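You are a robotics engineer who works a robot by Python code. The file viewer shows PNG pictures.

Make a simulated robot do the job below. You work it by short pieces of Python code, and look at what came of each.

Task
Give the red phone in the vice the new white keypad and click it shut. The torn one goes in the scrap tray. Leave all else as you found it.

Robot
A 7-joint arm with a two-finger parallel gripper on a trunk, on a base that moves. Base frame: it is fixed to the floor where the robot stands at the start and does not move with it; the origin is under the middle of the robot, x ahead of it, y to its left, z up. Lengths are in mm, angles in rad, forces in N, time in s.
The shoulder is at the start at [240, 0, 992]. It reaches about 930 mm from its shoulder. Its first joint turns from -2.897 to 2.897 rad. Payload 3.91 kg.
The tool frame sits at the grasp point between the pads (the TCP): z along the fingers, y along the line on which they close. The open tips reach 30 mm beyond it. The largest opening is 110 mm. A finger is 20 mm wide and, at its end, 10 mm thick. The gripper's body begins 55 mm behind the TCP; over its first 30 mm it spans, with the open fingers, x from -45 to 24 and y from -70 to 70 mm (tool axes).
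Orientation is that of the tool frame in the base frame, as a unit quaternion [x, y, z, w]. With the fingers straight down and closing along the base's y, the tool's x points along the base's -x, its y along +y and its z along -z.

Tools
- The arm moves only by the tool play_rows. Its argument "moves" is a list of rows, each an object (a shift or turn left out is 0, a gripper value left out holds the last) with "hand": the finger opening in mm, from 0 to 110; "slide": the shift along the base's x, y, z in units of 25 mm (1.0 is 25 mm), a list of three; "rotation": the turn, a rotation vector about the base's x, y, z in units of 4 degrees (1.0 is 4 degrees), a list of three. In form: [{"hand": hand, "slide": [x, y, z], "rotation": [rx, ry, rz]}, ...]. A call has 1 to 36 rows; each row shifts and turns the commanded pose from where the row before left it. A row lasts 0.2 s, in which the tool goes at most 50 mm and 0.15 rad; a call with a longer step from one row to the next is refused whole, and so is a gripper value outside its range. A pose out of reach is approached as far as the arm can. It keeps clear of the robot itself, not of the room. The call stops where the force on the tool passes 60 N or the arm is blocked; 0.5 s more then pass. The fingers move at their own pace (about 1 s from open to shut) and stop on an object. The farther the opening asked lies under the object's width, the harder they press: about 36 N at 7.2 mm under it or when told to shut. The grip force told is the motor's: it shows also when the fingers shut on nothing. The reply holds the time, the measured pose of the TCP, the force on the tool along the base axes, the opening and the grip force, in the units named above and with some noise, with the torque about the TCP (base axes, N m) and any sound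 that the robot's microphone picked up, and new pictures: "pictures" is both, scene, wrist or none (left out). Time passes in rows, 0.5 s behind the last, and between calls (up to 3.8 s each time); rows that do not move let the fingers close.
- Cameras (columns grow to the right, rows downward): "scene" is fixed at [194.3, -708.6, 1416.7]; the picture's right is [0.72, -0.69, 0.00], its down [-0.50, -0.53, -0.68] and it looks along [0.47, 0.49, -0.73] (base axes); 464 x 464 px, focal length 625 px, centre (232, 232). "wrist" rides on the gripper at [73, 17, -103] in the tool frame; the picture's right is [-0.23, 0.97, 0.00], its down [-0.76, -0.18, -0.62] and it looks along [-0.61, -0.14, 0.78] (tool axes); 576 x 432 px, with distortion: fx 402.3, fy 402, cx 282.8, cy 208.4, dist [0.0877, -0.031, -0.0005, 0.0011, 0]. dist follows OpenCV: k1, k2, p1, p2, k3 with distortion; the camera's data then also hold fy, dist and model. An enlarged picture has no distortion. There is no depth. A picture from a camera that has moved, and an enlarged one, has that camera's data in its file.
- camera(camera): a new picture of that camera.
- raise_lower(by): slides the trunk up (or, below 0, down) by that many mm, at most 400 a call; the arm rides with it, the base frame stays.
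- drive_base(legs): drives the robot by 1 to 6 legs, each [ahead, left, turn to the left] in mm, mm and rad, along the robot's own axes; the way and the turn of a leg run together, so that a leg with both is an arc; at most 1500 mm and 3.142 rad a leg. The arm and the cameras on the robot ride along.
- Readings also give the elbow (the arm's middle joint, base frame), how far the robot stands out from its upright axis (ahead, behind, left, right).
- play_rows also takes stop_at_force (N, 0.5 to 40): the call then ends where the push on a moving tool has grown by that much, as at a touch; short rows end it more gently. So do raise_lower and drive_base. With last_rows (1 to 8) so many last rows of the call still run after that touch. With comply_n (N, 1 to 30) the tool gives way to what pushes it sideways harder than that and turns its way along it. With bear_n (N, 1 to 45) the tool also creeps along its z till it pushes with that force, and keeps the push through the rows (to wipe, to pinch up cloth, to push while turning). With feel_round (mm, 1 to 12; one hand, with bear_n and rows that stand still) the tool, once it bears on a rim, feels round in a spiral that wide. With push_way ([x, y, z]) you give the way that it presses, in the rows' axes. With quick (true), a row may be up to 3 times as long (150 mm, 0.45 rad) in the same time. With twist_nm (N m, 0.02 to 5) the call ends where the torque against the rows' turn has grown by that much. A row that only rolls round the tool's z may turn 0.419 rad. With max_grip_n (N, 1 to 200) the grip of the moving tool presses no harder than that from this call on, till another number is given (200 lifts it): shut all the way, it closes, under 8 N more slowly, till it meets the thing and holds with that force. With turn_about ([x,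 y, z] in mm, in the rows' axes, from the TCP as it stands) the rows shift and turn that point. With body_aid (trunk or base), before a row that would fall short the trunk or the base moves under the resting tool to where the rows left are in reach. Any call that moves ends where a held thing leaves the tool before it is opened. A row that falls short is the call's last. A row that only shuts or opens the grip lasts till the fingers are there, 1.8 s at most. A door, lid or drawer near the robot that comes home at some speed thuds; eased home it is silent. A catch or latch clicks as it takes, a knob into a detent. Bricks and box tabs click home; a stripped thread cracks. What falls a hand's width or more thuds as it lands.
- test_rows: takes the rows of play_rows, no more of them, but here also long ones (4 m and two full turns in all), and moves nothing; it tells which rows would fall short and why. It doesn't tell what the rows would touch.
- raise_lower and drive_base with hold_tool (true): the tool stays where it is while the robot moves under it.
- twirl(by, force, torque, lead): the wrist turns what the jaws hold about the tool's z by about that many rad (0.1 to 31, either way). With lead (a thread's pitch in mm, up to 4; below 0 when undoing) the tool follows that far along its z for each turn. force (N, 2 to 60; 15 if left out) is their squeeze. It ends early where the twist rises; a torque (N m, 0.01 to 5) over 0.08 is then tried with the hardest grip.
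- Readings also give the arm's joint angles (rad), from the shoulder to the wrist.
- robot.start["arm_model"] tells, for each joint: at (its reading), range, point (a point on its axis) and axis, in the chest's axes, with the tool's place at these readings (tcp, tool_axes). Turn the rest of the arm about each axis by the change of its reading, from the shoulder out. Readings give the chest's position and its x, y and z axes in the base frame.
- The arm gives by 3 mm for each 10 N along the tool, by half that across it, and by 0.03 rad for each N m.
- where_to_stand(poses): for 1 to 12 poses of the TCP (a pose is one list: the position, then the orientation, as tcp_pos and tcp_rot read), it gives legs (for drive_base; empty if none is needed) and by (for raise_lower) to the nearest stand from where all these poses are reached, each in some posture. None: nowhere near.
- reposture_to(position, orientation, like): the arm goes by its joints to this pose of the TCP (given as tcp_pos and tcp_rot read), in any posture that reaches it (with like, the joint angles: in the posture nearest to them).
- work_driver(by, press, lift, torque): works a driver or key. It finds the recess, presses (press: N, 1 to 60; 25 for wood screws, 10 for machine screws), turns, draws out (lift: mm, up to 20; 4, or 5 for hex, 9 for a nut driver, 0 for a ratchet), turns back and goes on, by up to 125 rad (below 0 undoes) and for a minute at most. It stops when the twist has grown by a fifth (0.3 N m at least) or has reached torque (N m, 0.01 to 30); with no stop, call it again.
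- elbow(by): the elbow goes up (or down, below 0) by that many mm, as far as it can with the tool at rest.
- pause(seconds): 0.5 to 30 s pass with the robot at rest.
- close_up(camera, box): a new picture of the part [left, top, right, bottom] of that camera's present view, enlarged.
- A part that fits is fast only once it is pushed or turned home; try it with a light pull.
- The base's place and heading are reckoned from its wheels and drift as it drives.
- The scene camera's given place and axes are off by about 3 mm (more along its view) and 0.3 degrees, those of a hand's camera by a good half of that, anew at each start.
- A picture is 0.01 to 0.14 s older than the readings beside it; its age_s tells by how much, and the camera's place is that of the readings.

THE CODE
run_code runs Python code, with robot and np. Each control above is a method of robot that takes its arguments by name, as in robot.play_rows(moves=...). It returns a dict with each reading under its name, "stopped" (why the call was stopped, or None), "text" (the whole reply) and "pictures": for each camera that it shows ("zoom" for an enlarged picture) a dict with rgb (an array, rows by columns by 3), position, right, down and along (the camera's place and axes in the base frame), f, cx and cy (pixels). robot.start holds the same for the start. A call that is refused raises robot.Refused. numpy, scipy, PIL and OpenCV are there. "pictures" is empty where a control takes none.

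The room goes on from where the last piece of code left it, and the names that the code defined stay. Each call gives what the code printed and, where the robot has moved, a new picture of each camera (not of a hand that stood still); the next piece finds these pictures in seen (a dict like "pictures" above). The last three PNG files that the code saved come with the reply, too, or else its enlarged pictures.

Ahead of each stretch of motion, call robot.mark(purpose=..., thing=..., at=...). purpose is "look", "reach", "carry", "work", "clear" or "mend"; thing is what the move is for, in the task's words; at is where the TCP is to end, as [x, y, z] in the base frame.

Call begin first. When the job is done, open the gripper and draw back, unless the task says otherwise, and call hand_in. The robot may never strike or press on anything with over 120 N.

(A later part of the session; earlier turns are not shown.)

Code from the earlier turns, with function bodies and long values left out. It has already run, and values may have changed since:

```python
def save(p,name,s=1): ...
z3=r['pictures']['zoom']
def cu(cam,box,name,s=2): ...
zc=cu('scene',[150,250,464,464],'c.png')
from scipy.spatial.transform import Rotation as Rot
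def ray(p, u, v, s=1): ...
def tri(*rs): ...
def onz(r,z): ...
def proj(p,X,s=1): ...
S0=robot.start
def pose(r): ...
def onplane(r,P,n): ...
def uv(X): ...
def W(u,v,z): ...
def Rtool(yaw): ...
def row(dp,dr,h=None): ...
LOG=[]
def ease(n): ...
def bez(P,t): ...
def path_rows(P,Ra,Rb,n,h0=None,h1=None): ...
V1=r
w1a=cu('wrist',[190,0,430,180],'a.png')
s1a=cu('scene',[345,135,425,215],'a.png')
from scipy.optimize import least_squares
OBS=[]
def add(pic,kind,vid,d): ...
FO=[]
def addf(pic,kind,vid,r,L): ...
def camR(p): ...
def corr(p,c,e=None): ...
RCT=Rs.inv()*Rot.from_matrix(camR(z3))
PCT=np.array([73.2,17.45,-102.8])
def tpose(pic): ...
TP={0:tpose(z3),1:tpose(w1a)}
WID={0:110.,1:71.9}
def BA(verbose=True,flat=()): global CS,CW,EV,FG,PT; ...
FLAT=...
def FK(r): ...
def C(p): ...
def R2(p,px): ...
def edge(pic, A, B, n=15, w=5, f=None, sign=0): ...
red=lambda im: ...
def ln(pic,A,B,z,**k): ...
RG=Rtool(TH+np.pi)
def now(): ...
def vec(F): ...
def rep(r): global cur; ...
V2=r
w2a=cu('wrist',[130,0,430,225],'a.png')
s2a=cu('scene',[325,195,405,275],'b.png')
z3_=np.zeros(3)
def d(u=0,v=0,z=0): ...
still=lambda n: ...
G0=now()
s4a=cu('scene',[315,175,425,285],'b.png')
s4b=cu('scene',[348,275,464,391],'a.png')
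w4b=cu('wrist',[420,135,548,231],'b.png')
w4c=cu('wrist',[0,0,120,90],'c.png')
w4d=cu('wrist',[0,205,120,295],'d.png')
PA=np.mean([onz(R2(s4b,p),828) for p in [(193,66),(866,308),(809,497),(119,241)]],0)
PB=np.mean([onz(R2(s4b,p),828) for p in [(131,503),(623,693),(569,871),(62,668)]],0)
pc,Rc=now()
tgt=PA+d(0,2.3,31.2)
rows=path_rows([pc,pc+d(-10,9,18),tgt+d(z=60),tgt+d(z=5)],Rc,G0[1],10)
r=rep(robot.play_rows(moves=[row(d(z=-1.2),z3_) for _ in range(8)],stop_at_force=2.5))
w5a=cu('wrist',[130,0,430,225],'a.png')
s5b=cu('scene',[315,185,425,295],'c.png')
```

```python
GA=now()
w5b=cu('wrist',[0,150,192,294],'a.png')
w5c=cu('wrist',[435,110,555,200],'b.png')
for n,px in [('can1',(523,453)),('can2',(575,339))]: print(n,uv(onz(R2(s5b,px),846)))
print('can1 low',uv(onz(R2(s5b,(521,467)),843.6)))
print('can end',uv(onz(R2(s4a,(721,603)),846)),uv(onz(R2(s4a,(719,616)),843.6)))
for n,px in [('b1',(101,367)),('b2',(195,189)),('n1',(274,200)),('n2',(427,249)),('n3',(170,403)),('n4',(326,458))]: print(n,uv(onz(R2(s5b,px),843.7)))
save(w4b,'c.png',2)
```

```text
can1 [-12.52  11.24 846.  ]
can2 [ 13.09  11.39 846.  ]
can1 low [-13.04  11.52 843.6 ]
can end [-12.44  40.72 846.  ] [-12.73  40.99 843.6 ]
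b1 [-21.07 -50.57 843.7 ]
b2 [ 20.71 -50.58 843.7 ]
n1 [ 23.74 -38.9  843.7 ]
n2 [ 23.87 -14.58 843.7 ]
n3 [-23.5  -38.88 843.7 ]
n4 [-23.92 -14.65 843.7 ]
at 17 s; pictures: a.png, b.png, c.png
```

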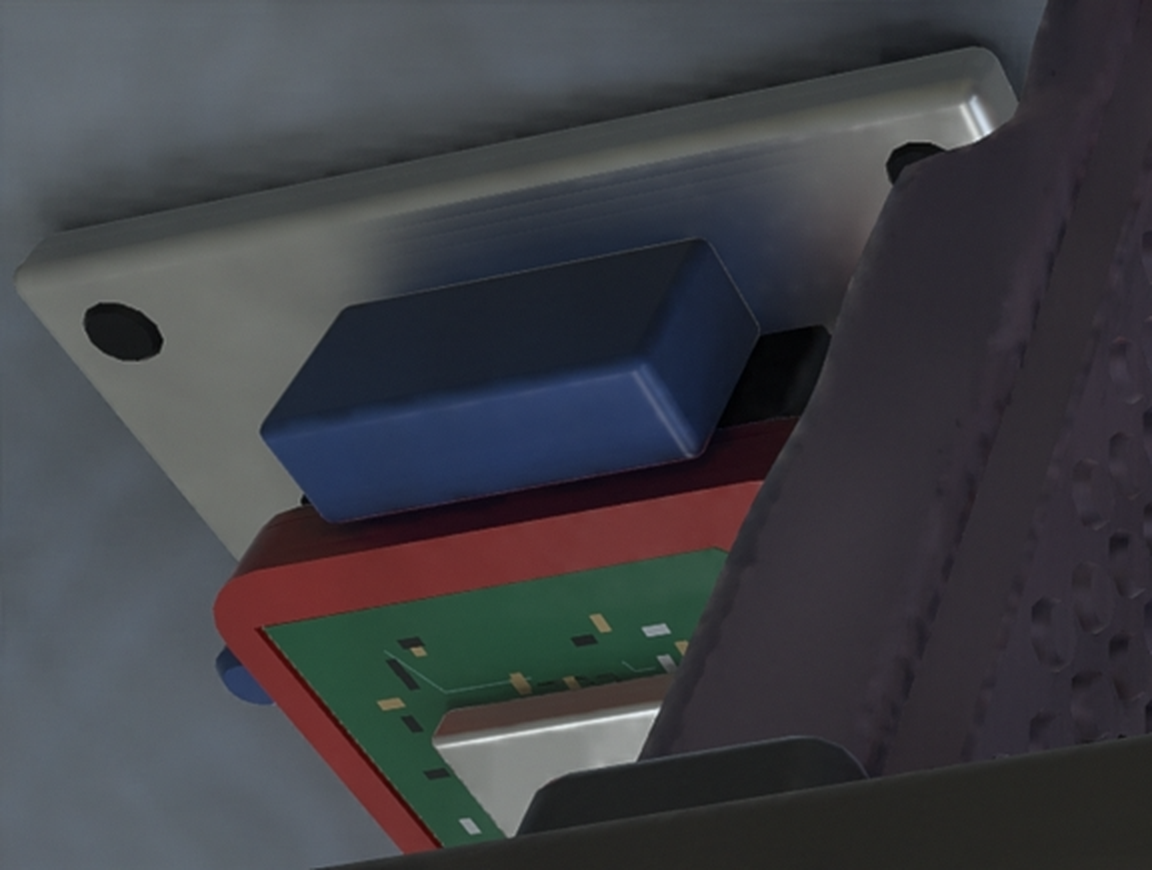

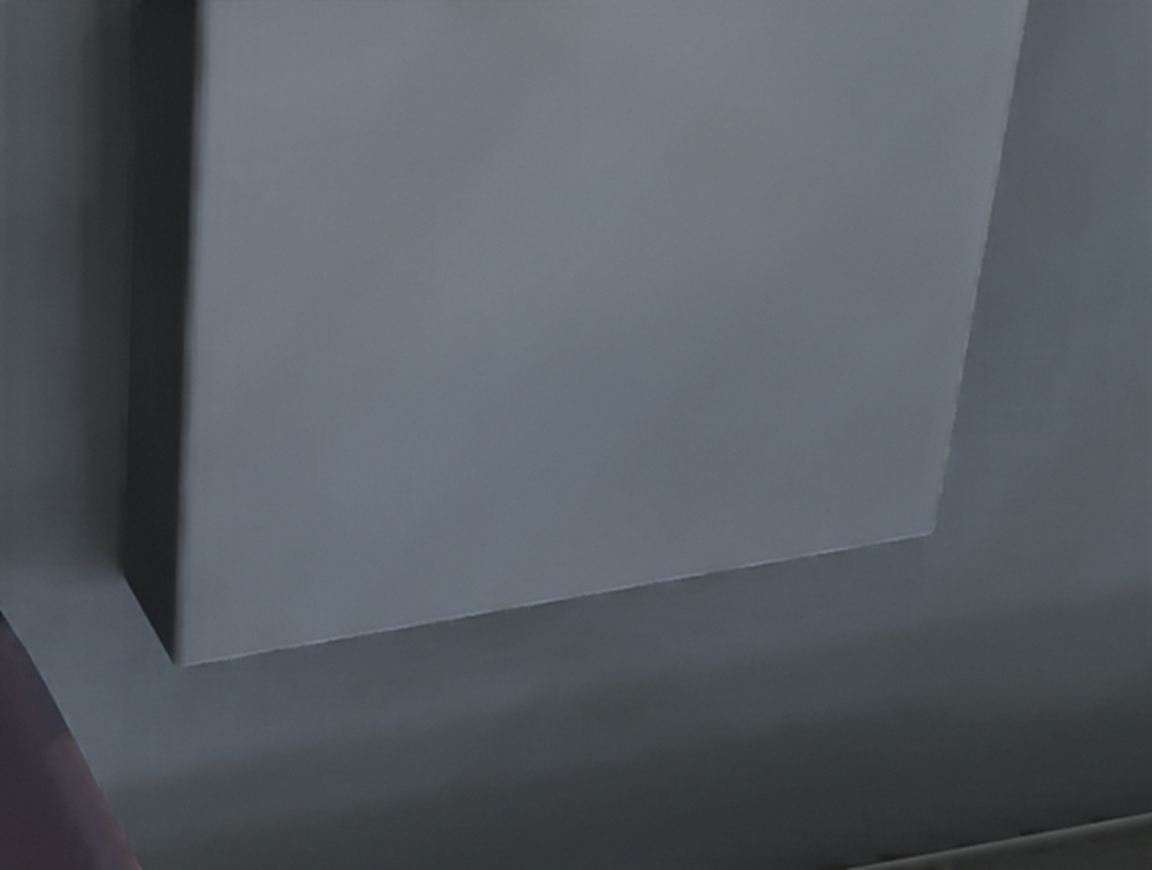

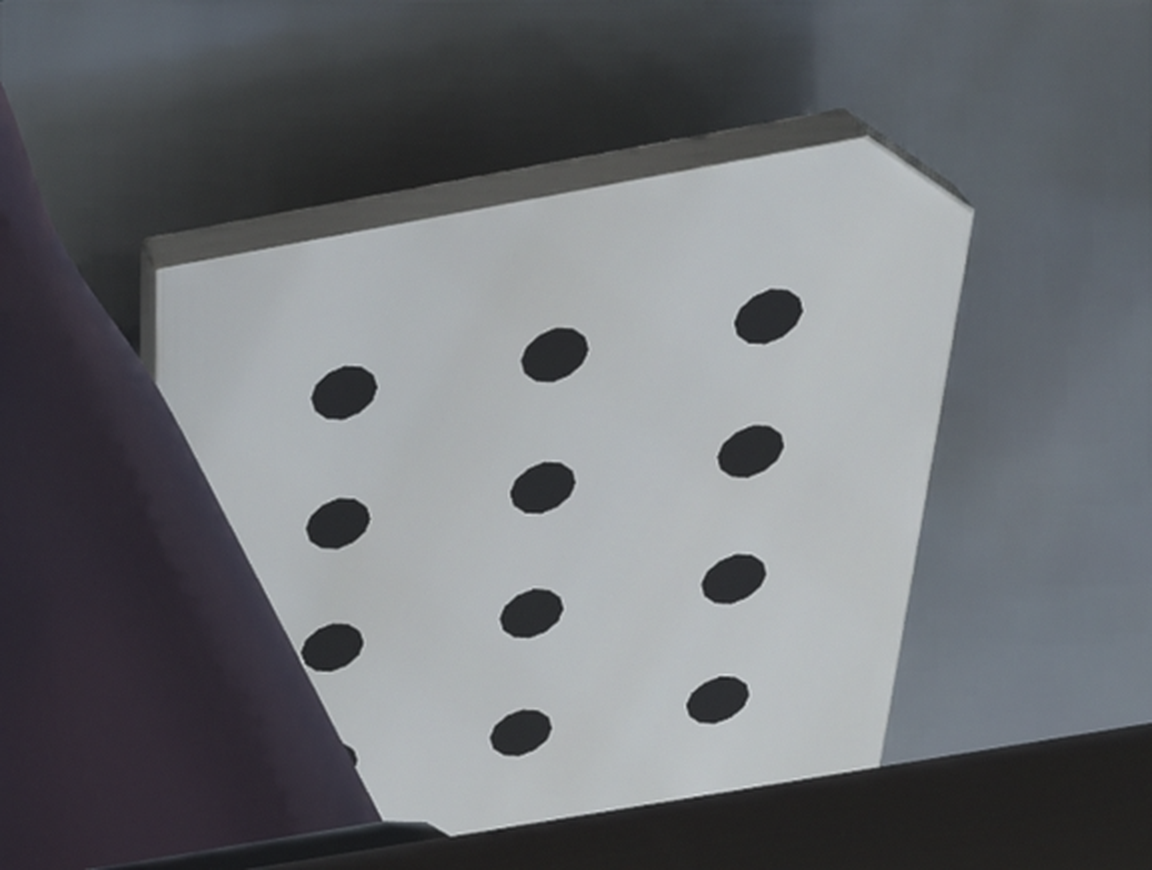

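```python
TP[4]=tpose(w4b);TP[5]=tpose(w5b)
add(w4b,'w',4,{'d3':(344.5,392),'d2':(338,523),'d1':(332.5,647),'d7':(555,354.5),'d6':(543,487.5),'d5':(531.5,613),'d4':(521,732.5),'d11':(768.5,316),'d10':(750.5,451),'d9':(734,578.5),'d8':(717.5,699.5),'k3':(156,268),'k4':(868,135),'k5':(974,210)})
add(w4c,'w',4,{'C1':(349,426),'C4':(917,280)})
add(w4d,'w',4,{'F2':(212,353),'F3':(609,278),'F3b':(651,202)})
add(w5b,'w',5,{'h4':(123,332)})
add(w5c,'w',5,{'B1':(176,667),'B4':(936,533)})
add(s4b,'s',None,{'B1':(131,503),'B4':(62,668)})
FLAT[2]+=['B1','B4']
BA(flat=FLAT)
robot.mark(purpose='clear',thing='red phone body',at=(GA[0]+d(z=25)).tolist())
r=rep(robot.play_rows(moves=[row(z3_,z3_,58)]))
w6a=cu('wrist',[130,0,430,225],'a.png')
print(np.abs(w6a['rgb'][:90,180:300].astype(float)-w5a['rgb'][:90,180:300]).mean())
pc,Rc=now()
tgt=W(-0.2,21,884)
rows=path_rows([pc,pc+d(z=55),tgt+d(z=35),tgt],Rc,RG,12)
for x in rows[5:]: x['hand']=34.
robot.mark(purpose='reach',thing='circuit board over the torn keypad',at=W(-0.2,21,874.5).tolist())
r=rep(robot.play_rows(moves=rows))
w7a=cu('wrist',[130,0,430,225],'b.png')
s7a=cu('scene',[348,245,464,361],'c.png')
```

```text
E4 s None [ 0.99 -3.92]
C4 w 1 [ 2.84 -1.02]
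C4 s None [ 3.21 -0.56]
finger w 0 1 -1 [ 4.21 -3.14]
finger w 1 -1 -1 [-0.09  4.63]
finger s 1 1 -1 [-14.09  -4.6 ]
cost 43.26987767932482 183
CS [-3.38 -1.12  2.95 -0.06  0.38  0.04] [1.26 1.07 1.15 1.38 1.57 1.12]
CW [-0.96  3.04  1.01 -1.01  2.01 -3.57] [0.21 0.33 0.74 1.07 0.98 1.24]
FG [ 9.93  1.24 30.04] {0: array([ 0.01,  0.04, -0.02,  0.11,  0.02,  0.09]), 1: array([-0.15, -0.82,  0.09, -0.14,  0.5 , -0.35]), 2: array([ 0.01, -0.16,  0.09, -0.06, -0.02,  0.09]), 4: array([ 0.02,  0.37, -0.51,  0.11, -0.21,  0.24]), 5: array([ 0.14,  0.19,  0.04,  0.17, -0.19, -0.04])}
B1 [-146.61   41.34  829.09] [0.28 0.42 0.67]
B4 [-176.3    41.23  829.1 ] [0.33 0.44 0.67]
C1 [ 90.23  44.77 829.05] [0.26 0.35 0.69]
C4 [ 64.38  44.67 828.96] [0.23 0.35 0.7 ]
D1 [168.18  26.52 829.04] [0.38 0.42 0.69]
D4 [130.41  26.5  829.02] [0.32 0.38 0.69]
E1 [ 87.94 -79.98 829.05] [0.24 0.35 0.69]
E3 [ 67.09 -47.68 829.06] [0.22 0.33 0.68]
E3b [ 67.21 -47.37 822.7 ] [0.24 0.39 0.8 ]
E4 [ 67.2  -80.12 828.97] [0.25 0.36 0.69]
F2 [162.39 -49.49 829.07] [0.33 0.39 0.69]
F3 [136.49 -49.58 829.02] [0.28 0.37 0.69]
F3b [136.78 -49.46 822.43] [0.36 0.5  0.83]
cam [ -0.62  43.   854.65] [0.2  0.35 0.72]
d0 [-74.55 -83.94 833.55] [0.24 0.33 0.63]
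d1 [-74.58 -74.86 833.56] [0.18 0.31 0.62]
d10 [-96.61 -65.76 833.56] [0.19 0.32 0.62]
d11 [-96.64 -56.64 833.57] [0.19 0.32 0.62]
d2 [-74.59 -65.74 833.55] [0.18 0.31 0.62]
d3 [-74.63 -56.61 833.55] [0.18 0.31 0.62]
d4 [-85.57 -83.96 833.57] [0.19 0.31 0.62]
d5 [-85.6  -74.88 833.54] [0.19 0.31 0.62]
d6 [-85.61 -65.76 833.55] [0.18 0.31 0.62]
d7 [-85.62 -56.63 833.58] [0.18 0.31 0.62]
d8 [-96.59 -84.01 833.54] [0.2  0.32 0.62]
d9 [-96.63 -74.9  833.57] [0.2  0.32 0.62]
h1 [-30.79 -65.49 827.96] [0.14 0.29 0.64]
h2 [ 29.99 -65.37 827.92] [0.2  0.29 0.66]
h4 [ 29.6   67.41 827.88] [0.32 0.35 0.68]
k1 [-64.55 -91.92 833.29] [0.24 0.33 0.63]
k2 [-106.44  -92.29  833.27] [0.26 0.35 0.63]
k3 [-64.65 -46.26 833.28] [0.17 0.31 0.63]
k4 [-100.61  -46.27  833.31] [0.2  0.32 0.62]
k5 [-106.64  -52.28  833.33] [0.21 0.32 0.62]
pin1 [-27.82 -46.19 841.87] [0.14 0.31 0.65]
pin2 [-27.96  44.8  841.83] [0.29 0.36 0.68]
t 17.3 read [-85.02  77.69 861.2 ] cam [-86.01  76.61 859.82] rot [-0.01  0.09 -0.12] F [-0.8  -0.72 -0.3 ] T [ 0.03 -0.01  0.  ] w 58.5 0.2 stop None
    mean force [0.34 0.13 0.36]
3.5166975308641977
t 20.2 read [  0.42  21.41 883.6 ] cam [  0.97  20.27 884.13] rot [-0.1   0.21 -0.02] F [ 0.54 -0.01  0.5 ] T [ 0.   -0.01  0.01] w 34.4 0.1 stop None
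at 20 s; pictures: scene, wrist, a.png, b.png, c.png
```

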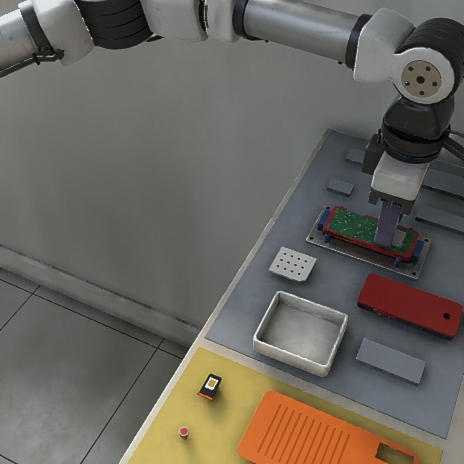

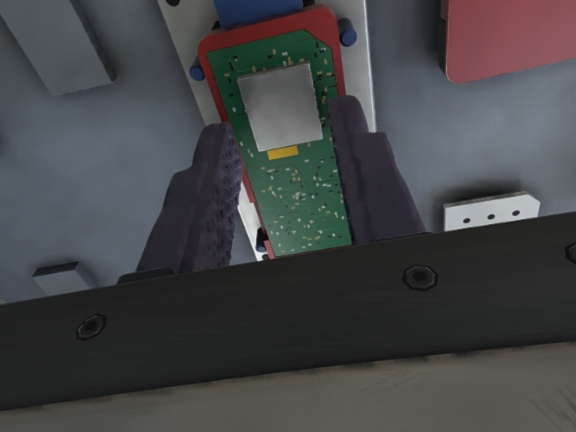

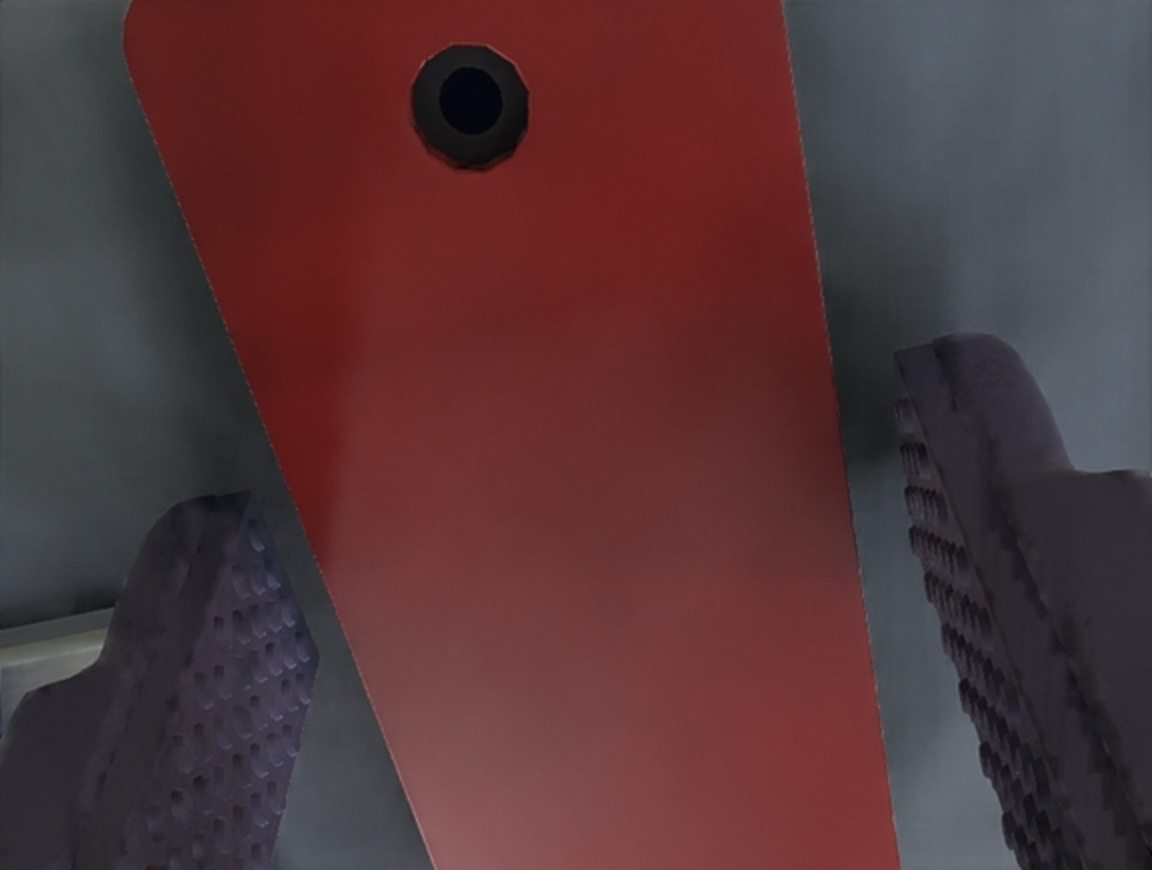

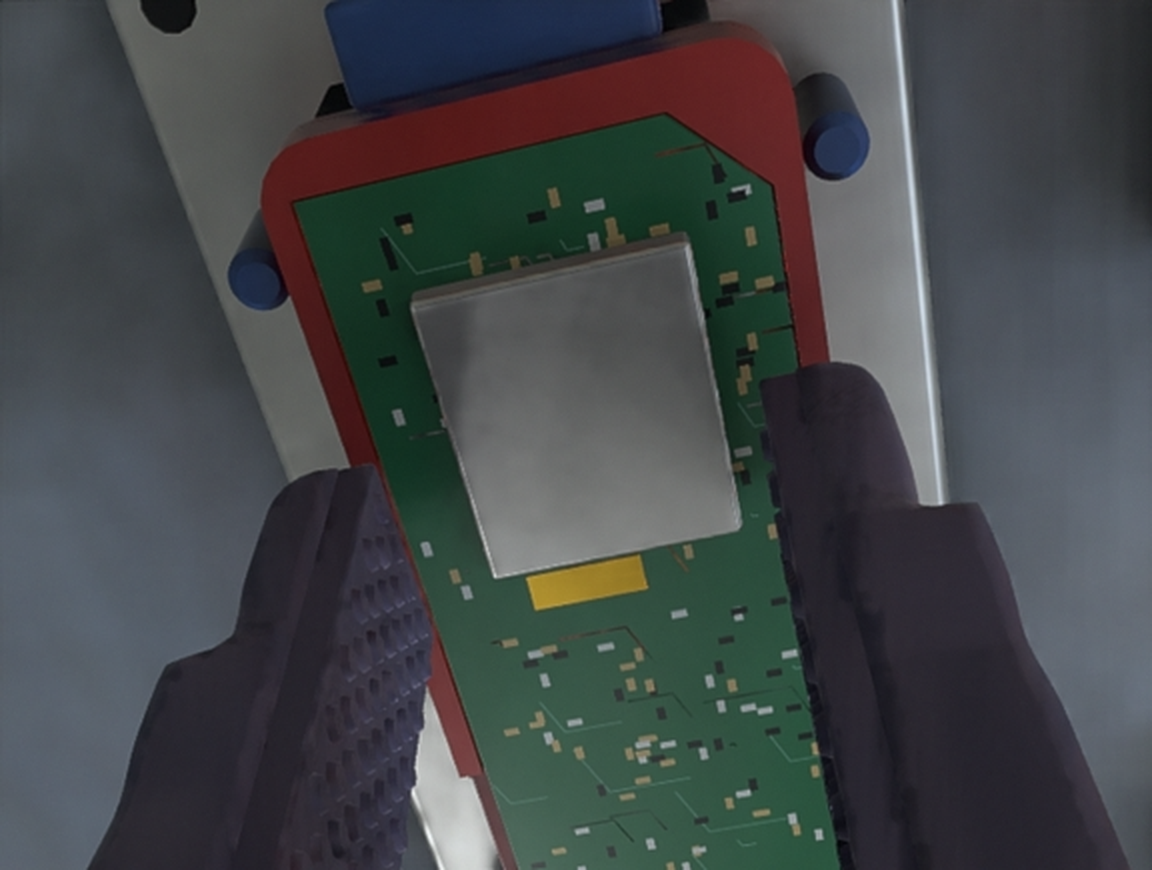

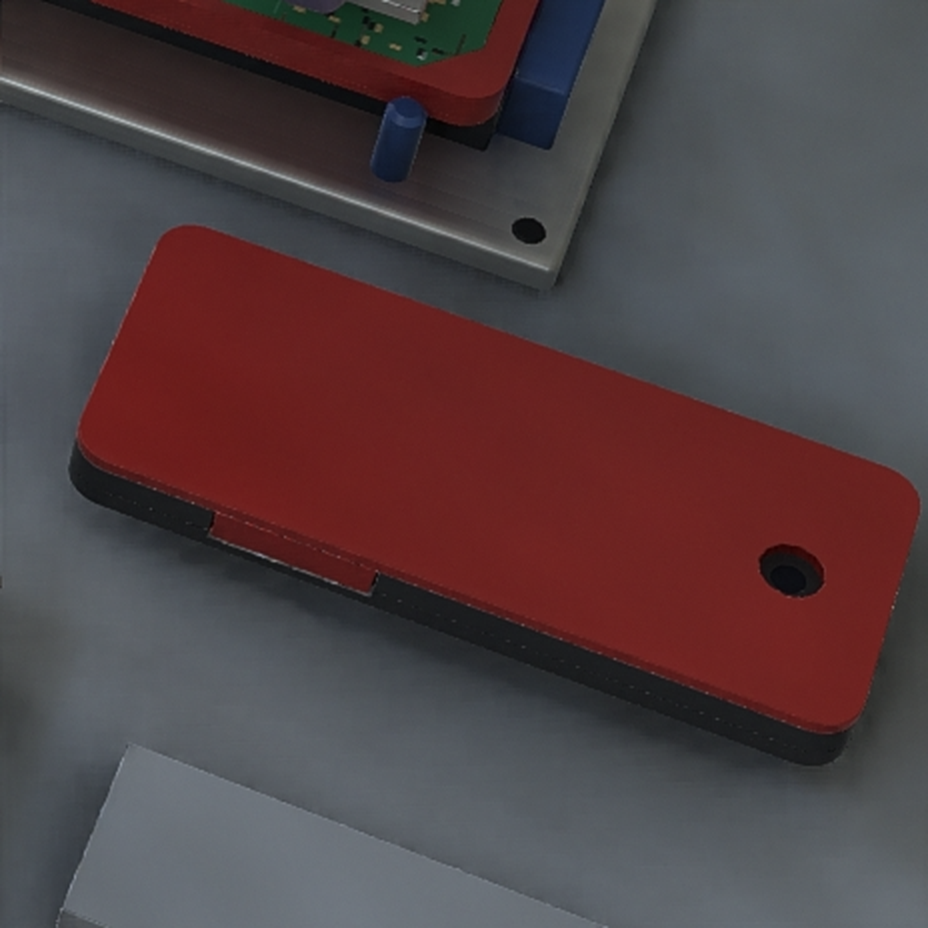

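```python
w7b=cu('wrist',[170,0,370,150],'a.png')
w7c=cu('wrist',[430,160,550,250],'b.png')
w7d=cu('wrist',[20,40,140,130],'c.png')
V7=r
```

```text
at 20 s; pictures: a.png, b.png, c.png
```

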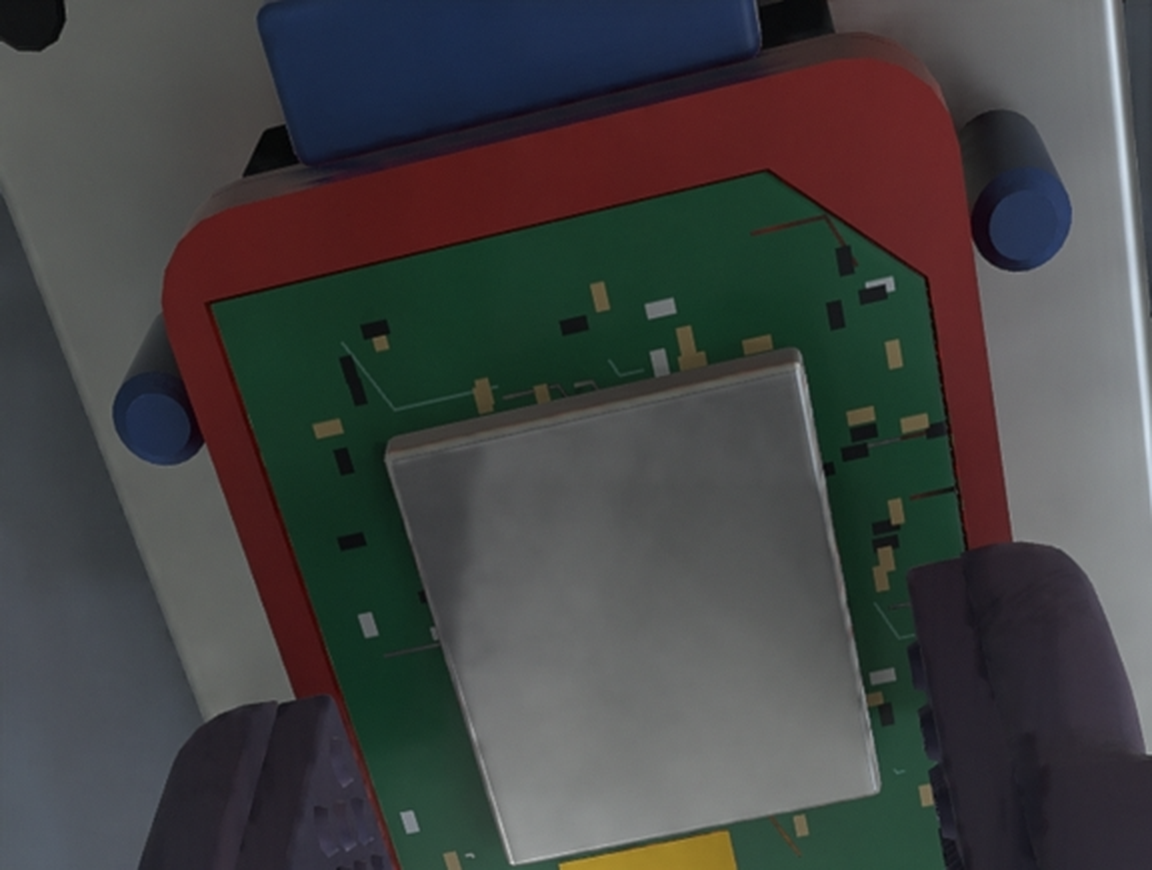

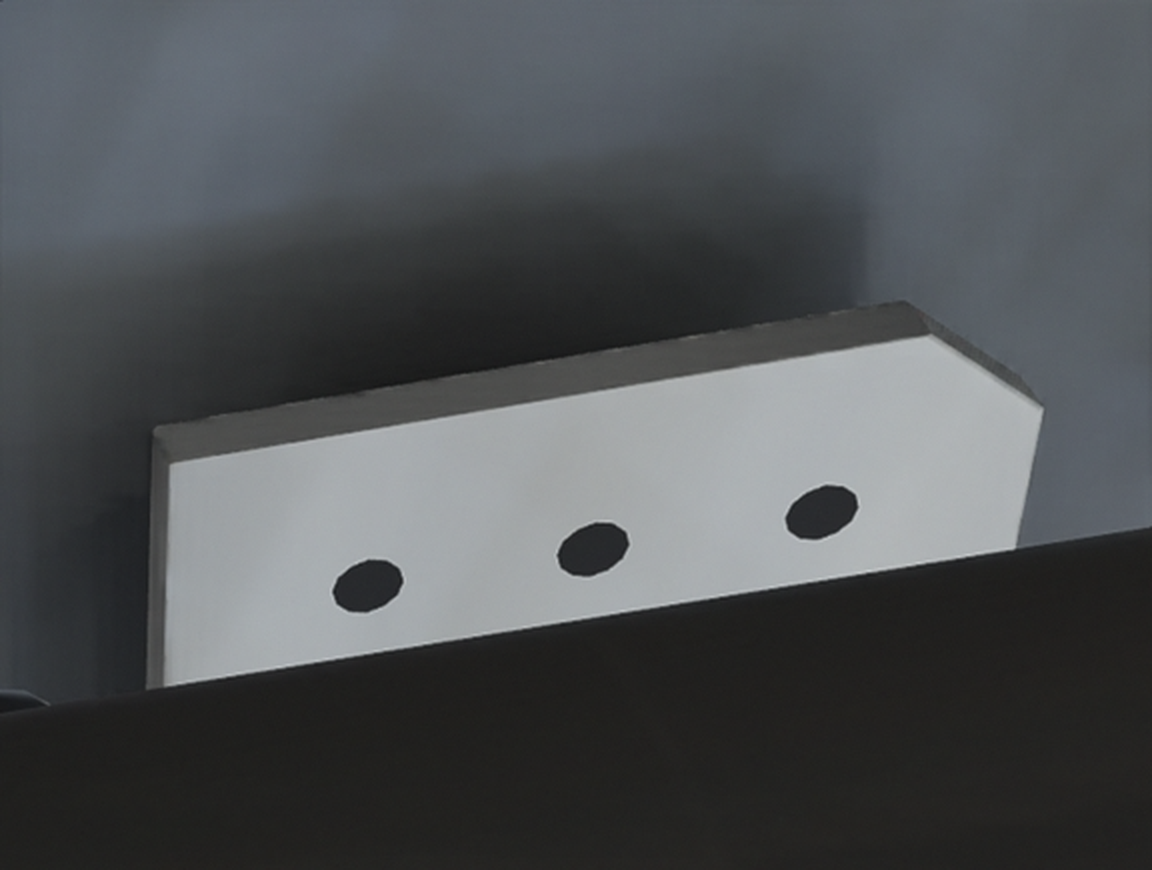

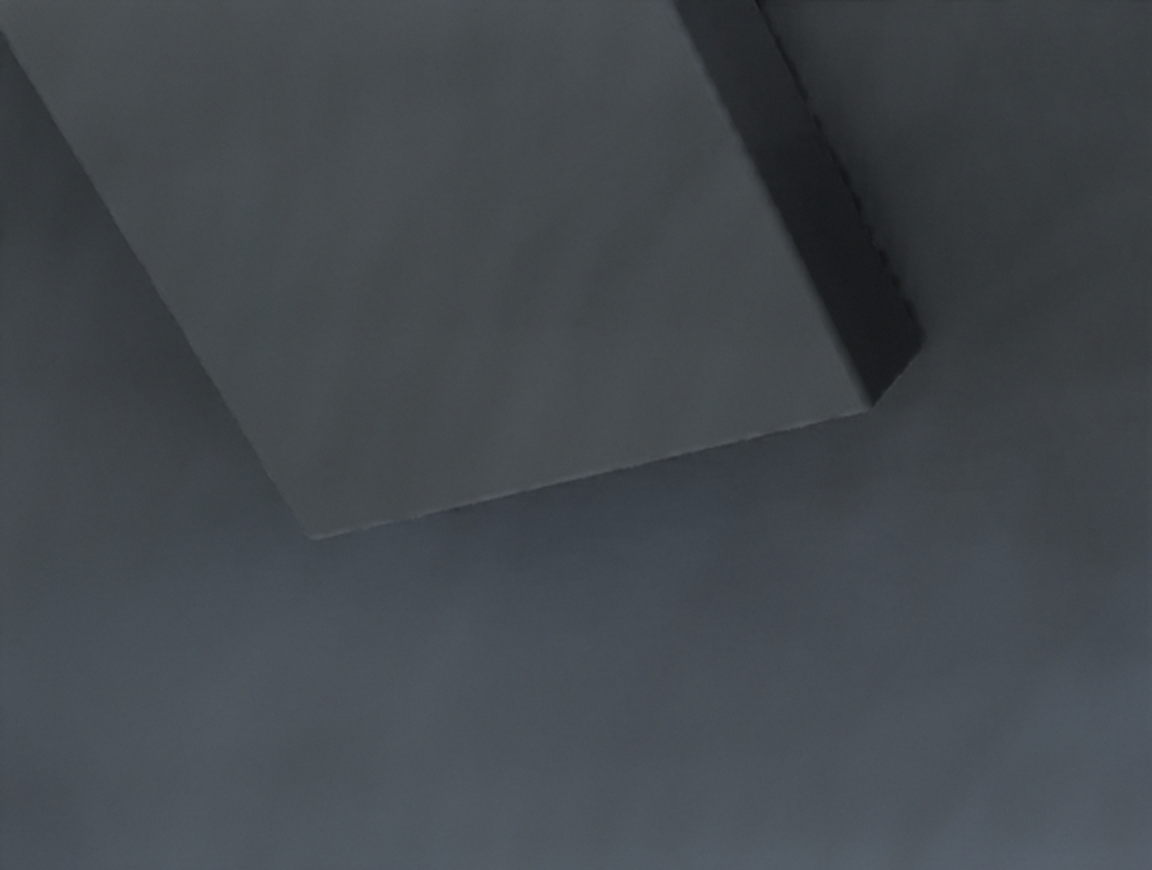

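```python
s7b=cu('scene',[360,205,438,283],'a.png')
s7c=cu('scene',[308,188,386,266],'b.png')
w7e=cu('wrist',[230,160,370,265],'c.png')
```

```text
at 20 s; pictures: a.png, b.png, c.png
```

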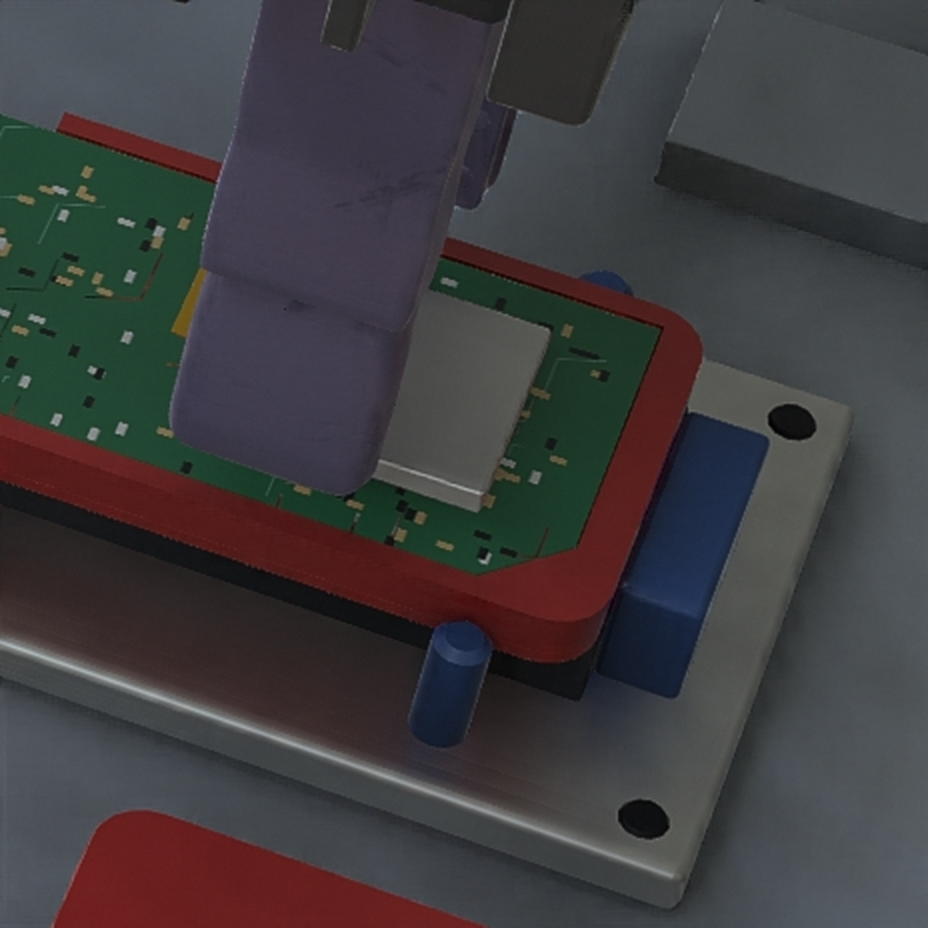

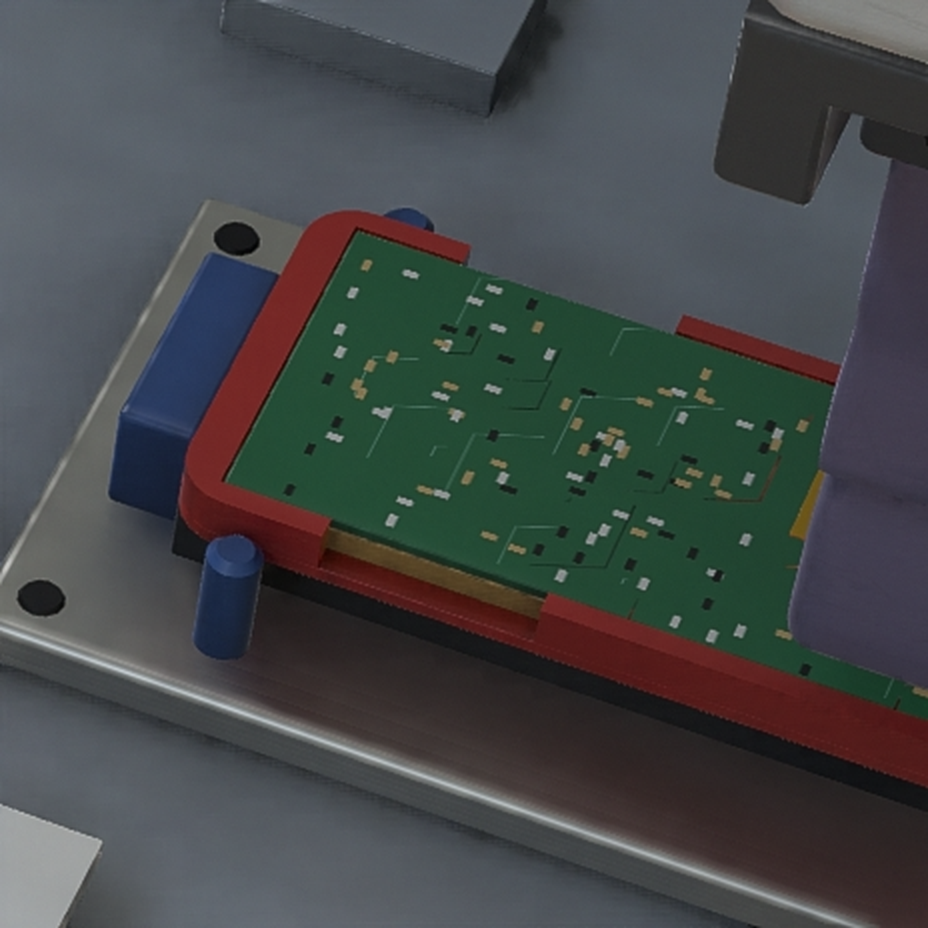

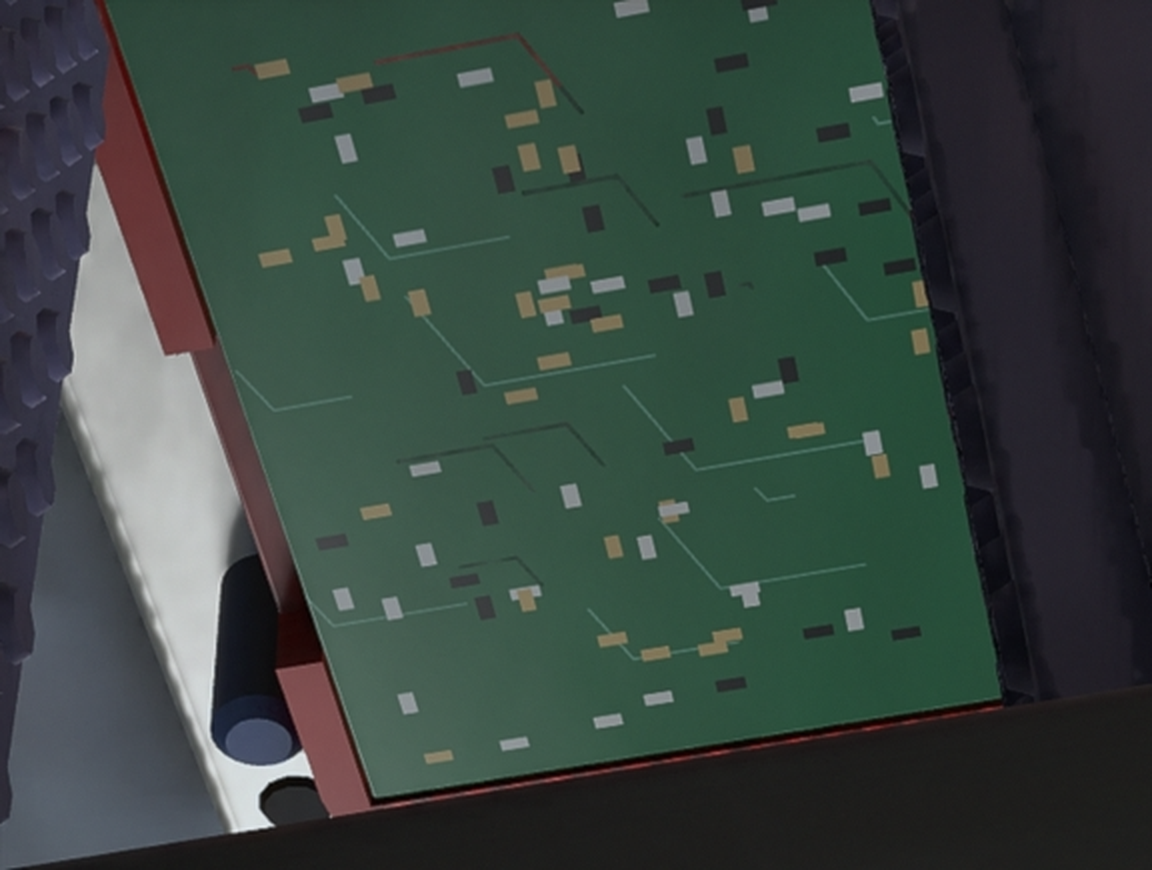

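```python
TP[7]=tpose(w7b);WID[7]=34.4
add(w7b,'w',7,{'pin2':(1023,228),'pin4':(158,425),'p1':(205,302),'p2':(769,169),'p3':(929,276),'m1':(660.5,308.5),'m2':(328,429),'m3':(368,625),'m4':(893.5,354.5),'m5':(600,297),'can3':(385,458),'can4':(802,359)})
add(w7c,'w',7,{'d3':(368,585.5),'d7':(593,549),'d11':(822,512),'k3':(169,463),'k4':(931,334),'k5':(1045,408)})
add(w7d,'w',7,{'C1':(311,541),'C4':(874,408)})
add(w7e,'w',7,{'pin3':(258,741),'n2':(165,354),'n1':(277,668),'p4':(374,808),'m6':(438.5,757),'m7':(514,743.5),'m8':(853.5,619.5),'m9':(928,476),'m10':(475,77.5),'m11':(275,258)})
add(s7b,'s',None,{'pin2':(462,637),'h4':(791,422),'p1':(663,327),'p2':(578,547),'p3':(479,575),'m1':(535,477.5),'m2':(567.5,330.5),'m3':(449.5,283.5),'m4':(445,546),'m5':(558,460),'can3':(551,328),'can4':(482,494),'n2':(65,113),'m10':(130,276.5),'m11':(87,172)})
add(s7c,'s',None,{'n2':(683,316),'n1':(471,246),'p4':(357,227),'m6':(366,265),'m7':(352,293),'m8':(335,437),'m9':(442,494),'m10':(748,478.5),'m11':(705.5,374),'h1':(41,598),'h2':(236.5,238.5),'pin1':(235,549)})
add(w5b,'w',5,{'p1':(256,628),'m1':(655,630),'m2':(391,704),'m3':(470,826),'m5':(600,623)})
addf(w7b,'w',7,V7,[(1,-1,(331,693)),(1,1,(906,567))])
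FLAT+= [['p1','p2','p3','p4','n1','n2'],[f'm{i}' for i in range(1,12)]];FLAT[3].append('pin4')
RD={0:pose(S0),1:pose(V1),2:pose(V2),4:pose([x for x in LOG if x['t']==12.5][0]),5:pose([x for x in LOG if x['t']==16.5][0]),7:pose(V7)}
from scipy.sparse import lil_matrix
def wcam(pic,P,R,cw=None):
    cw=CW if cw is None else cw
    M=(R*RCT).as_matrix();pos=P+R.apply(PCT)+M@cw[:3];M=M@Rot.from_rotvec(cw[3:6]/1000).as_matrix()
    q=dict(pic);q.update(position=pos,right=M[:,0],down=M[:,1],along=M[:,2]);return q
# screws on the near finger's carrier, seen by the scene camera
SO=[(s1a,1,-1,(449,179)),(s1a,1,1,(572,214)),(s2a,2,-1,(500,135)),(s2a,2,1,(612,171))]
def BA2(show=()):
    global CS,CW,PT,FG,TT
    seenby={}
    for o in OBS: seenby.setdefault(o[3],set()).add((o[1],o[2]))
    names=sorted(n for n in seenby if len(seenby[n])>1);vids=sorted(TP);ix={n:i for i,n in enumerate(names)}
    grp={}
    for o in OBS:
        if o[3] in ix: grp.setdefault(id(o[0]),[o[0],o[1],o[2],[],[]]);g=grp[id(o[0])];g[3].append(ix[o[3]]);g[4].append(o[4])
    X0=[PT[n] if n in PT else tri(*[R2(o[0],o[4]) for o in OBS if o[3]==n])[0] for n in names]
    x0=np.r_[CS,CW,[10,0.8,30,6,12,-45],np.zeros(6*len(vids)),np.ravel(X0)];k=18+6*len(vids)
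    def un(x):
        ev=x[18:k].reshape(-1,6)
        return x[:6],x[6:12],x[12:18],{v:(TP[v][0]+e[:3],Rot.from_rotvec(e[3:]/1000)*TP[v][1]) for v,e in zip(vids,ev)},x[k:].reshape(-1,3)
    def res(x,sh=False):
        cs,cw,fg,tt,pt=un(x);out=[cs/[3,3,5,5,5,5],cw/[1.8,1.8,3,3,3,3],(fg-[10,0.6,30,6,12,-45])/[.3,.5,.3,5,5,20]]
        for v in vids:
            for P,R in (TP[v],RD[v]): out+= [(tt[v][0]-P)/.7,(tt[v][1]*R.inv()).as_rotvec()*1000/2]
        for pic,kk,v,ii,px in grp.values():
            q=corr(pic,cs) if kk=='s' else wcam(pic,*tt[v],cw);dd=proj(q,pt[ii],2)-px;out.append(dd.ravel()/1.2)
            if sh:
                for i,e in zip(ii,dd):
                    if np.abs(e).max()>2.5:print(names[i],kk,v,e)
        for pic,kk,v,r,sx,sy,px in FO:
            p,R=tt[v];X=p+R.apply([sx*fg[0],sy*(WID[v]/2+fg[1]),fg[2]])
            q=corr(pic,cs) if kk=='s' else wcam(pic,p,R,cw);dd=proj(q,X,2)[0]-px;out.append(dd/3)
            if sh and np.abs(dd).max()>4:print('finger',kk,v,sx,sy,dd)
        for pic,v,sx,px in SO:
            p,R=tt[v];dd=proj(corr(pic,cs),p+R.apply([sx*fg[3],WID[v]/2+fg[4],fg[5]]),2)[0]-px;out.append(dd/1.5)
            if sh:print('screw',dd)
        for g in FLAT:
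            zz=np.array([pt[ix[n]][2] for n in g if n in ix]);out.append((zz-zz.mean())/0.08)
        return np.concatenate(out)
    s=least_squares(res,x0,loss='soft_l1',max_nfev=40);CS,CW,FG,TT,pt=un(s.x);PT=dict(zip(names,pt))
    res(s.x,True);print('cost',s.cost,len(s.fun)-len(x0),'CS',CS,'CW',CW,'FG',FG)
    for v in vids: print(v,'true',uv(TT[v][0]),'cam-true',vec(TP[v][0]-TT[v][0]),vec((TP[v][1]*TT[v][1].inv()).as_rotvec()*1000),'read-true',vec(RD[v][0]-TT[v][0]),vec((RD[v][1]*TT[v][1].inv()).as_rotvec()*1000))
    for n in show: print(n,uv(PT[n]))
BA2(['p1','p2','p3','p4','n1','n2','pin1','pin2','pin3','pin4','m1','can3','can4','cam','k1','k2','k3','k4','k5','d0','d11','B1','C1'])
print(vec(np.degrees((TT[7][1]*RG.inv()).as_rotvec())))
```

```text
E4 s None [ 0.95 -4.27]
C4 s None [ 2.83 -0.05]
m9 s None [-34.7    6.35]
finger w 1 -1 -1 [0.53 4.27]
screw [-0.06 -0.31]
screw [0.2  0.76]
screw [ 0.18 -0.25]
screw [-0.45 -0.22]
cost 88.76616125285085 313 CS [-3.28 -1.37  4.37 -0.92  0.64 -0.2 ] CW [-0.64  2.54  2.54 -2.52  0.05 -3.58] FG [  9.81   0.82  30.01   5.52  16.07 -48.38]
0 true [-153.05 -248.26 1071.01] cam-true [0.2  0.11 0.68] [ 0.04 -0.61 -0.51] read-true [-0.09  0.06 -0.21] [-0.69  1.36 -0.61]
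1 true [  3.94   7.7  959.95] cam-true [ 0.93 -1.54 -0.45] [-0.52  0.88  0.29] read-true [-0.34  0.27 -0.35] [ 0.   -2.2   0.24]
2 true [ -0.47   3.57 876.75] cam-true [ 0.3  -0.86 -0.61] [-0.77  0.59 -0.86] read-true [-0.83  0.34  0.45] [ 0.49 -1.46  0.74]
4 true [ -0.89   4.15 895.95] cam-true [ 0.06 -0.38  0.08] [-0.8   0.85 -1.17] read-true [-1.    0.19  0.15] [ 0.66 -1.13  1.05]
5 true [-85.63  76.88 860.43] cam-true [-0.45 -0.28 -0.52] [ 0.03  0.75 -1.17] read-true [0.61 0.81 0.87] [ 0.33 -1.04  0.88]
7 true [  0.18  20.99 883.79] cam-true [ 0.78 -0.71  0.35] [-1.58  1.62 -0.21] read-true [ 0.23  0.42 -0.19] [ 1.38 -0.34  0.08]
p1 [ 20.23  52.34 844.2 ]
p2 [-13.99  52.27 844.25]
p3 [-22.08  44.25 844.24]
p4 [ 20.41 -50.09 844.26]
n1 [ 23.24 -37.69 844.19]
n2 [ 23.24 -13.76 844.17]
pin1 [-27.89 -46.   841.4 ]
pin2 [-28.09  44.82 841.39]
pin3 [ 26.72 -45.85 841.38]
Traceback (most recent call last):
  File "code25", line 55, in <module>
    BA2(['p1','p2','p3','p4','n1','n2','pin1','pin2','pin3','pin4','m1','can3','can4','cam','k1','k2','k3','k4','k5','d0','d11','B1','C1'])
    ~~~^^^^^^^^^^^^^^^^^^^^^^^^^^^^^^^^^^^^^^^^^^^^^^^^^^^^^^^^^^^^^^^^^^^^^^^^^^^^^^^^^^^^^^^^^^^^^^^^^^^^^^^^^^^^^^^^^^^^^^^^^^^^^^^^^^^^
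  File "code25", line 54, in BA2
    for n in show: print(n,uv(PT[n]))
                              ~~^^^
KeyError: 'pin4'
at 20 s; pictures: none, as the robot has not moved
```

```python
OBS[:]=[o for o in OBS if o[3]!='m9' and not(o[3] in('E4','C4') and o[1]=='s')]
BA2(['p1','p2','p3','p4','n1','n2','pin1','pin2','pin3','m1','can3','can4','cam','k1','k2','k3','k4','k5','d0','d11','B1','C1'])
VP={}
def C(p):
    if abs(p['position'][2]-1416.7)<1: return corr(p,CS)
    key=tuple(np.round(p['position'],1))
    if key in VP: return wcam(p,*VP[key])
    return corr(p,CW)
for v,p in [(0,z3),(1,w1a),(2,w2a),(4,w4b),(5,w5b),(7,w7b)]: VP[tuple(np.round(p['position'],1))]=TT[v]
zr=PT['p1'][2]
print(ln(w7b,(170,335),(292,685),zr,f=red),ln(w7b,(962,165),(1010,530),zr,f=red),ln(w7b,(250,204),(820,62),zr,f=red),sep='\n')
zc_=PT['can3'][2]
print(ln(w7b,(392,480),(505,845),zc_),ln(w7b,(806,380),(878,775),zc_),ln(w7b,(530,861),(860,796),zc_),sep='\n')
print(uv(onz(R2(w7b,(158,425)),PT['pin2'][2])))
print(vec(np.degrees((TT[7][1]*RG.inv()).as_rotvec())))
```

```text
finger w 1 -1 -1 [0.54 4.28]
screw [-0.03 -0.33]
screw [0.23 0.75]
screw [ 0.16 -0.23]
screw [-0.47 -0.21]
cost 50.23124798816637 307 CS [-3.31 -1.42  4.41 -0.98  0.67 -0.15] CW [-0.67  2.56  2.52 -2.41  0.21 -3.47] FG [  9.81   0.82  30.01   5.52  16.15 -48.44]
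0 true [-153.06 -248.24 1071.04] cam-true [0.21 0.09 0.66] [ 0.09 -0.55 -0.57] read-true [-0.08  0.04 -0.24] [-0.64  1.42 -0.67]
1 true [  3.95   7.69 959.94] cam-true [ 0.92 -1.53 -0.43] [-0.6   0.86  0.32] read-true [-0.36  0.28 -0.34] [-0.07 -2.22  0.27]
2 true [ -0.47   3.57 876.75] cam-true [ 0.3  -0.85 -0.6 ] [-0.73  0.62 -0.87] read-true [-0.83  0.35  0.45] [ 0.54 -1.43  0.73]
4 true [ -0.88   4.14 895.94] cam-true [ 0.05 -0.37  0.09] [-0.87  0.81 -1.17] read-true [-1.    0.2   0.16] [ 0.6  -1.17  1.05]
5 true [-85.65  76.87 860.44] cam-true [-0.43 -0.27 -0.53] [ 0.01  0.88 -1.04] read-true [0.64 0.82 0.86] [ 0.31 -0.91  1.01]
7 true [  0.19  20.97 883.78] cam-true [ 0.77 -0.69  0.35] [-1.46  1.7  -0.24] read-true [ 0.23  0.44 -0.18] [ 1.5  -0.26  0.04]
p1 [ 20.24  52.32 844.17]
p2 [-13.99  52.25 844.22]
p3 [-22.07  44.23 844.21]
p4 [ 20.42 -50.11 844.24]
n1 [ 23.24 -37.71 844.17]
n2 [ 23.25 -13.78 844.14]
pin1 [-27.89 -46.02 841.39]
pin2 [-28.09  44.81 841.38]
pin3 [ 26.72 -45.86 841.37]
m1 [ -6.14  45.83 843.93]
can3 [ 11.96  41.89 847.18]
can4 [-13.88  41.98 846.97]
cam [ -0.82  43.05 854.29]
k1 [-64.52 -91.7  832.8 ]
k2 [-106.32  -92.09  832.79]
k3 [-64.59 -46.12 832.8 ]
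k4 [-100.49  -46.12  832.81]
k5 [-106.52  -52.13  832.83]
d0 [-74.49 -83.74 833.06]
d11 [-96.53 -56.49 833.06]
B1 [-146.17   41.33  828.61]
C1 [ 89.79  44.77 828.64]
u=23.15 at v=39.5 slope 0.06 deg rms 0.02
u=-24.81 at v=39.1 slope -0.27 deg rms 0.02
v=57.15 at u=-1.2 slope -0.05 deg rms 0.01
u=12.03 at v=27.7 slope 0.38 deg rms 0.11
u=-13.88 at v=27.8 slope -0.08 deg rms 0.03
v=12.50 at u=-1.0 slope -0.20 deg rms 0.02
[ 26.43  45.06 841.38]
[-0.02  0.11 -0.01]
at 20 s; pictures: none, as the robot has not moved
```

```python
O=W(-0.8,1.1,0);TH=np.radians(20.27)
U=np.array([np.cos(TH),np.sin(TH),0]);V=np.array([np.sin(TH),-np.cos(TH),0]);RG=Rtool(TH+np.pi)
PT['pin4']=onz(R2(w7b,(158,425)),PT['pin2'][2])
for n in ['p1','p2','p3','p4','n1','n2','pin1','pin2','pin3','pin4']: print(n,uv(PT[n]))
P,R=TT[7];print(uv(P))
robot.mark(purpose='reach',thing='circuit board over the torn keypad',at=W(0,20.5,874.3).tolist())
rows=path_rows([P,W(0,20.5,878)],R,RG,3)+[row(d(z=-1),z3_) for _ in range(7)]
r=rep(robot.play_rows(moves=rows,stop_at_force=2.5))
w8=cu('wrist',[170,0,370,150],'a.png')
s8=cu('scene',[360,205,438,283],'b.png')
```

```text
p1 [ 21.13  51.19 844.17]
p2 [-13.1   51.18 844.22]
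p3 [-21.2   43.17 844.21]
p4 [ 21.13 -51.25 844.24]
n1 [ 23.98 -38.85 844.17]
n2 [ 24.02 -14.92 844.14]
pin1 [-27.18 -47.07 841.39]
pin2 [-27.21  43.76 841.38]
pin3 [ 27.44 -47.01 841.37]
pin4 [ 27.31  43.91 841.38]
[  1.03  19.87 883.78]
t 22.6 read [ -1.53  21.2  874.2 ] cam [ -0.79  20.33 874.35] rot [-0.06  0.11  0.03] F [0.25 1.05 1.4 ] T [-0.03 -0.    0.  ] w 34.4 0.1 stop stopped in row 10: the force on the tool changed by as much as was asked; the commanded pose now lies on the row's line, as far along as the tool got
    stopped in row 10 the force on the tool changed by as much as was asked; the commanded pose now lies on the row's line, as far along as the tool got
at 23 s; pictures: scene, wrist, a.png, b.png
```

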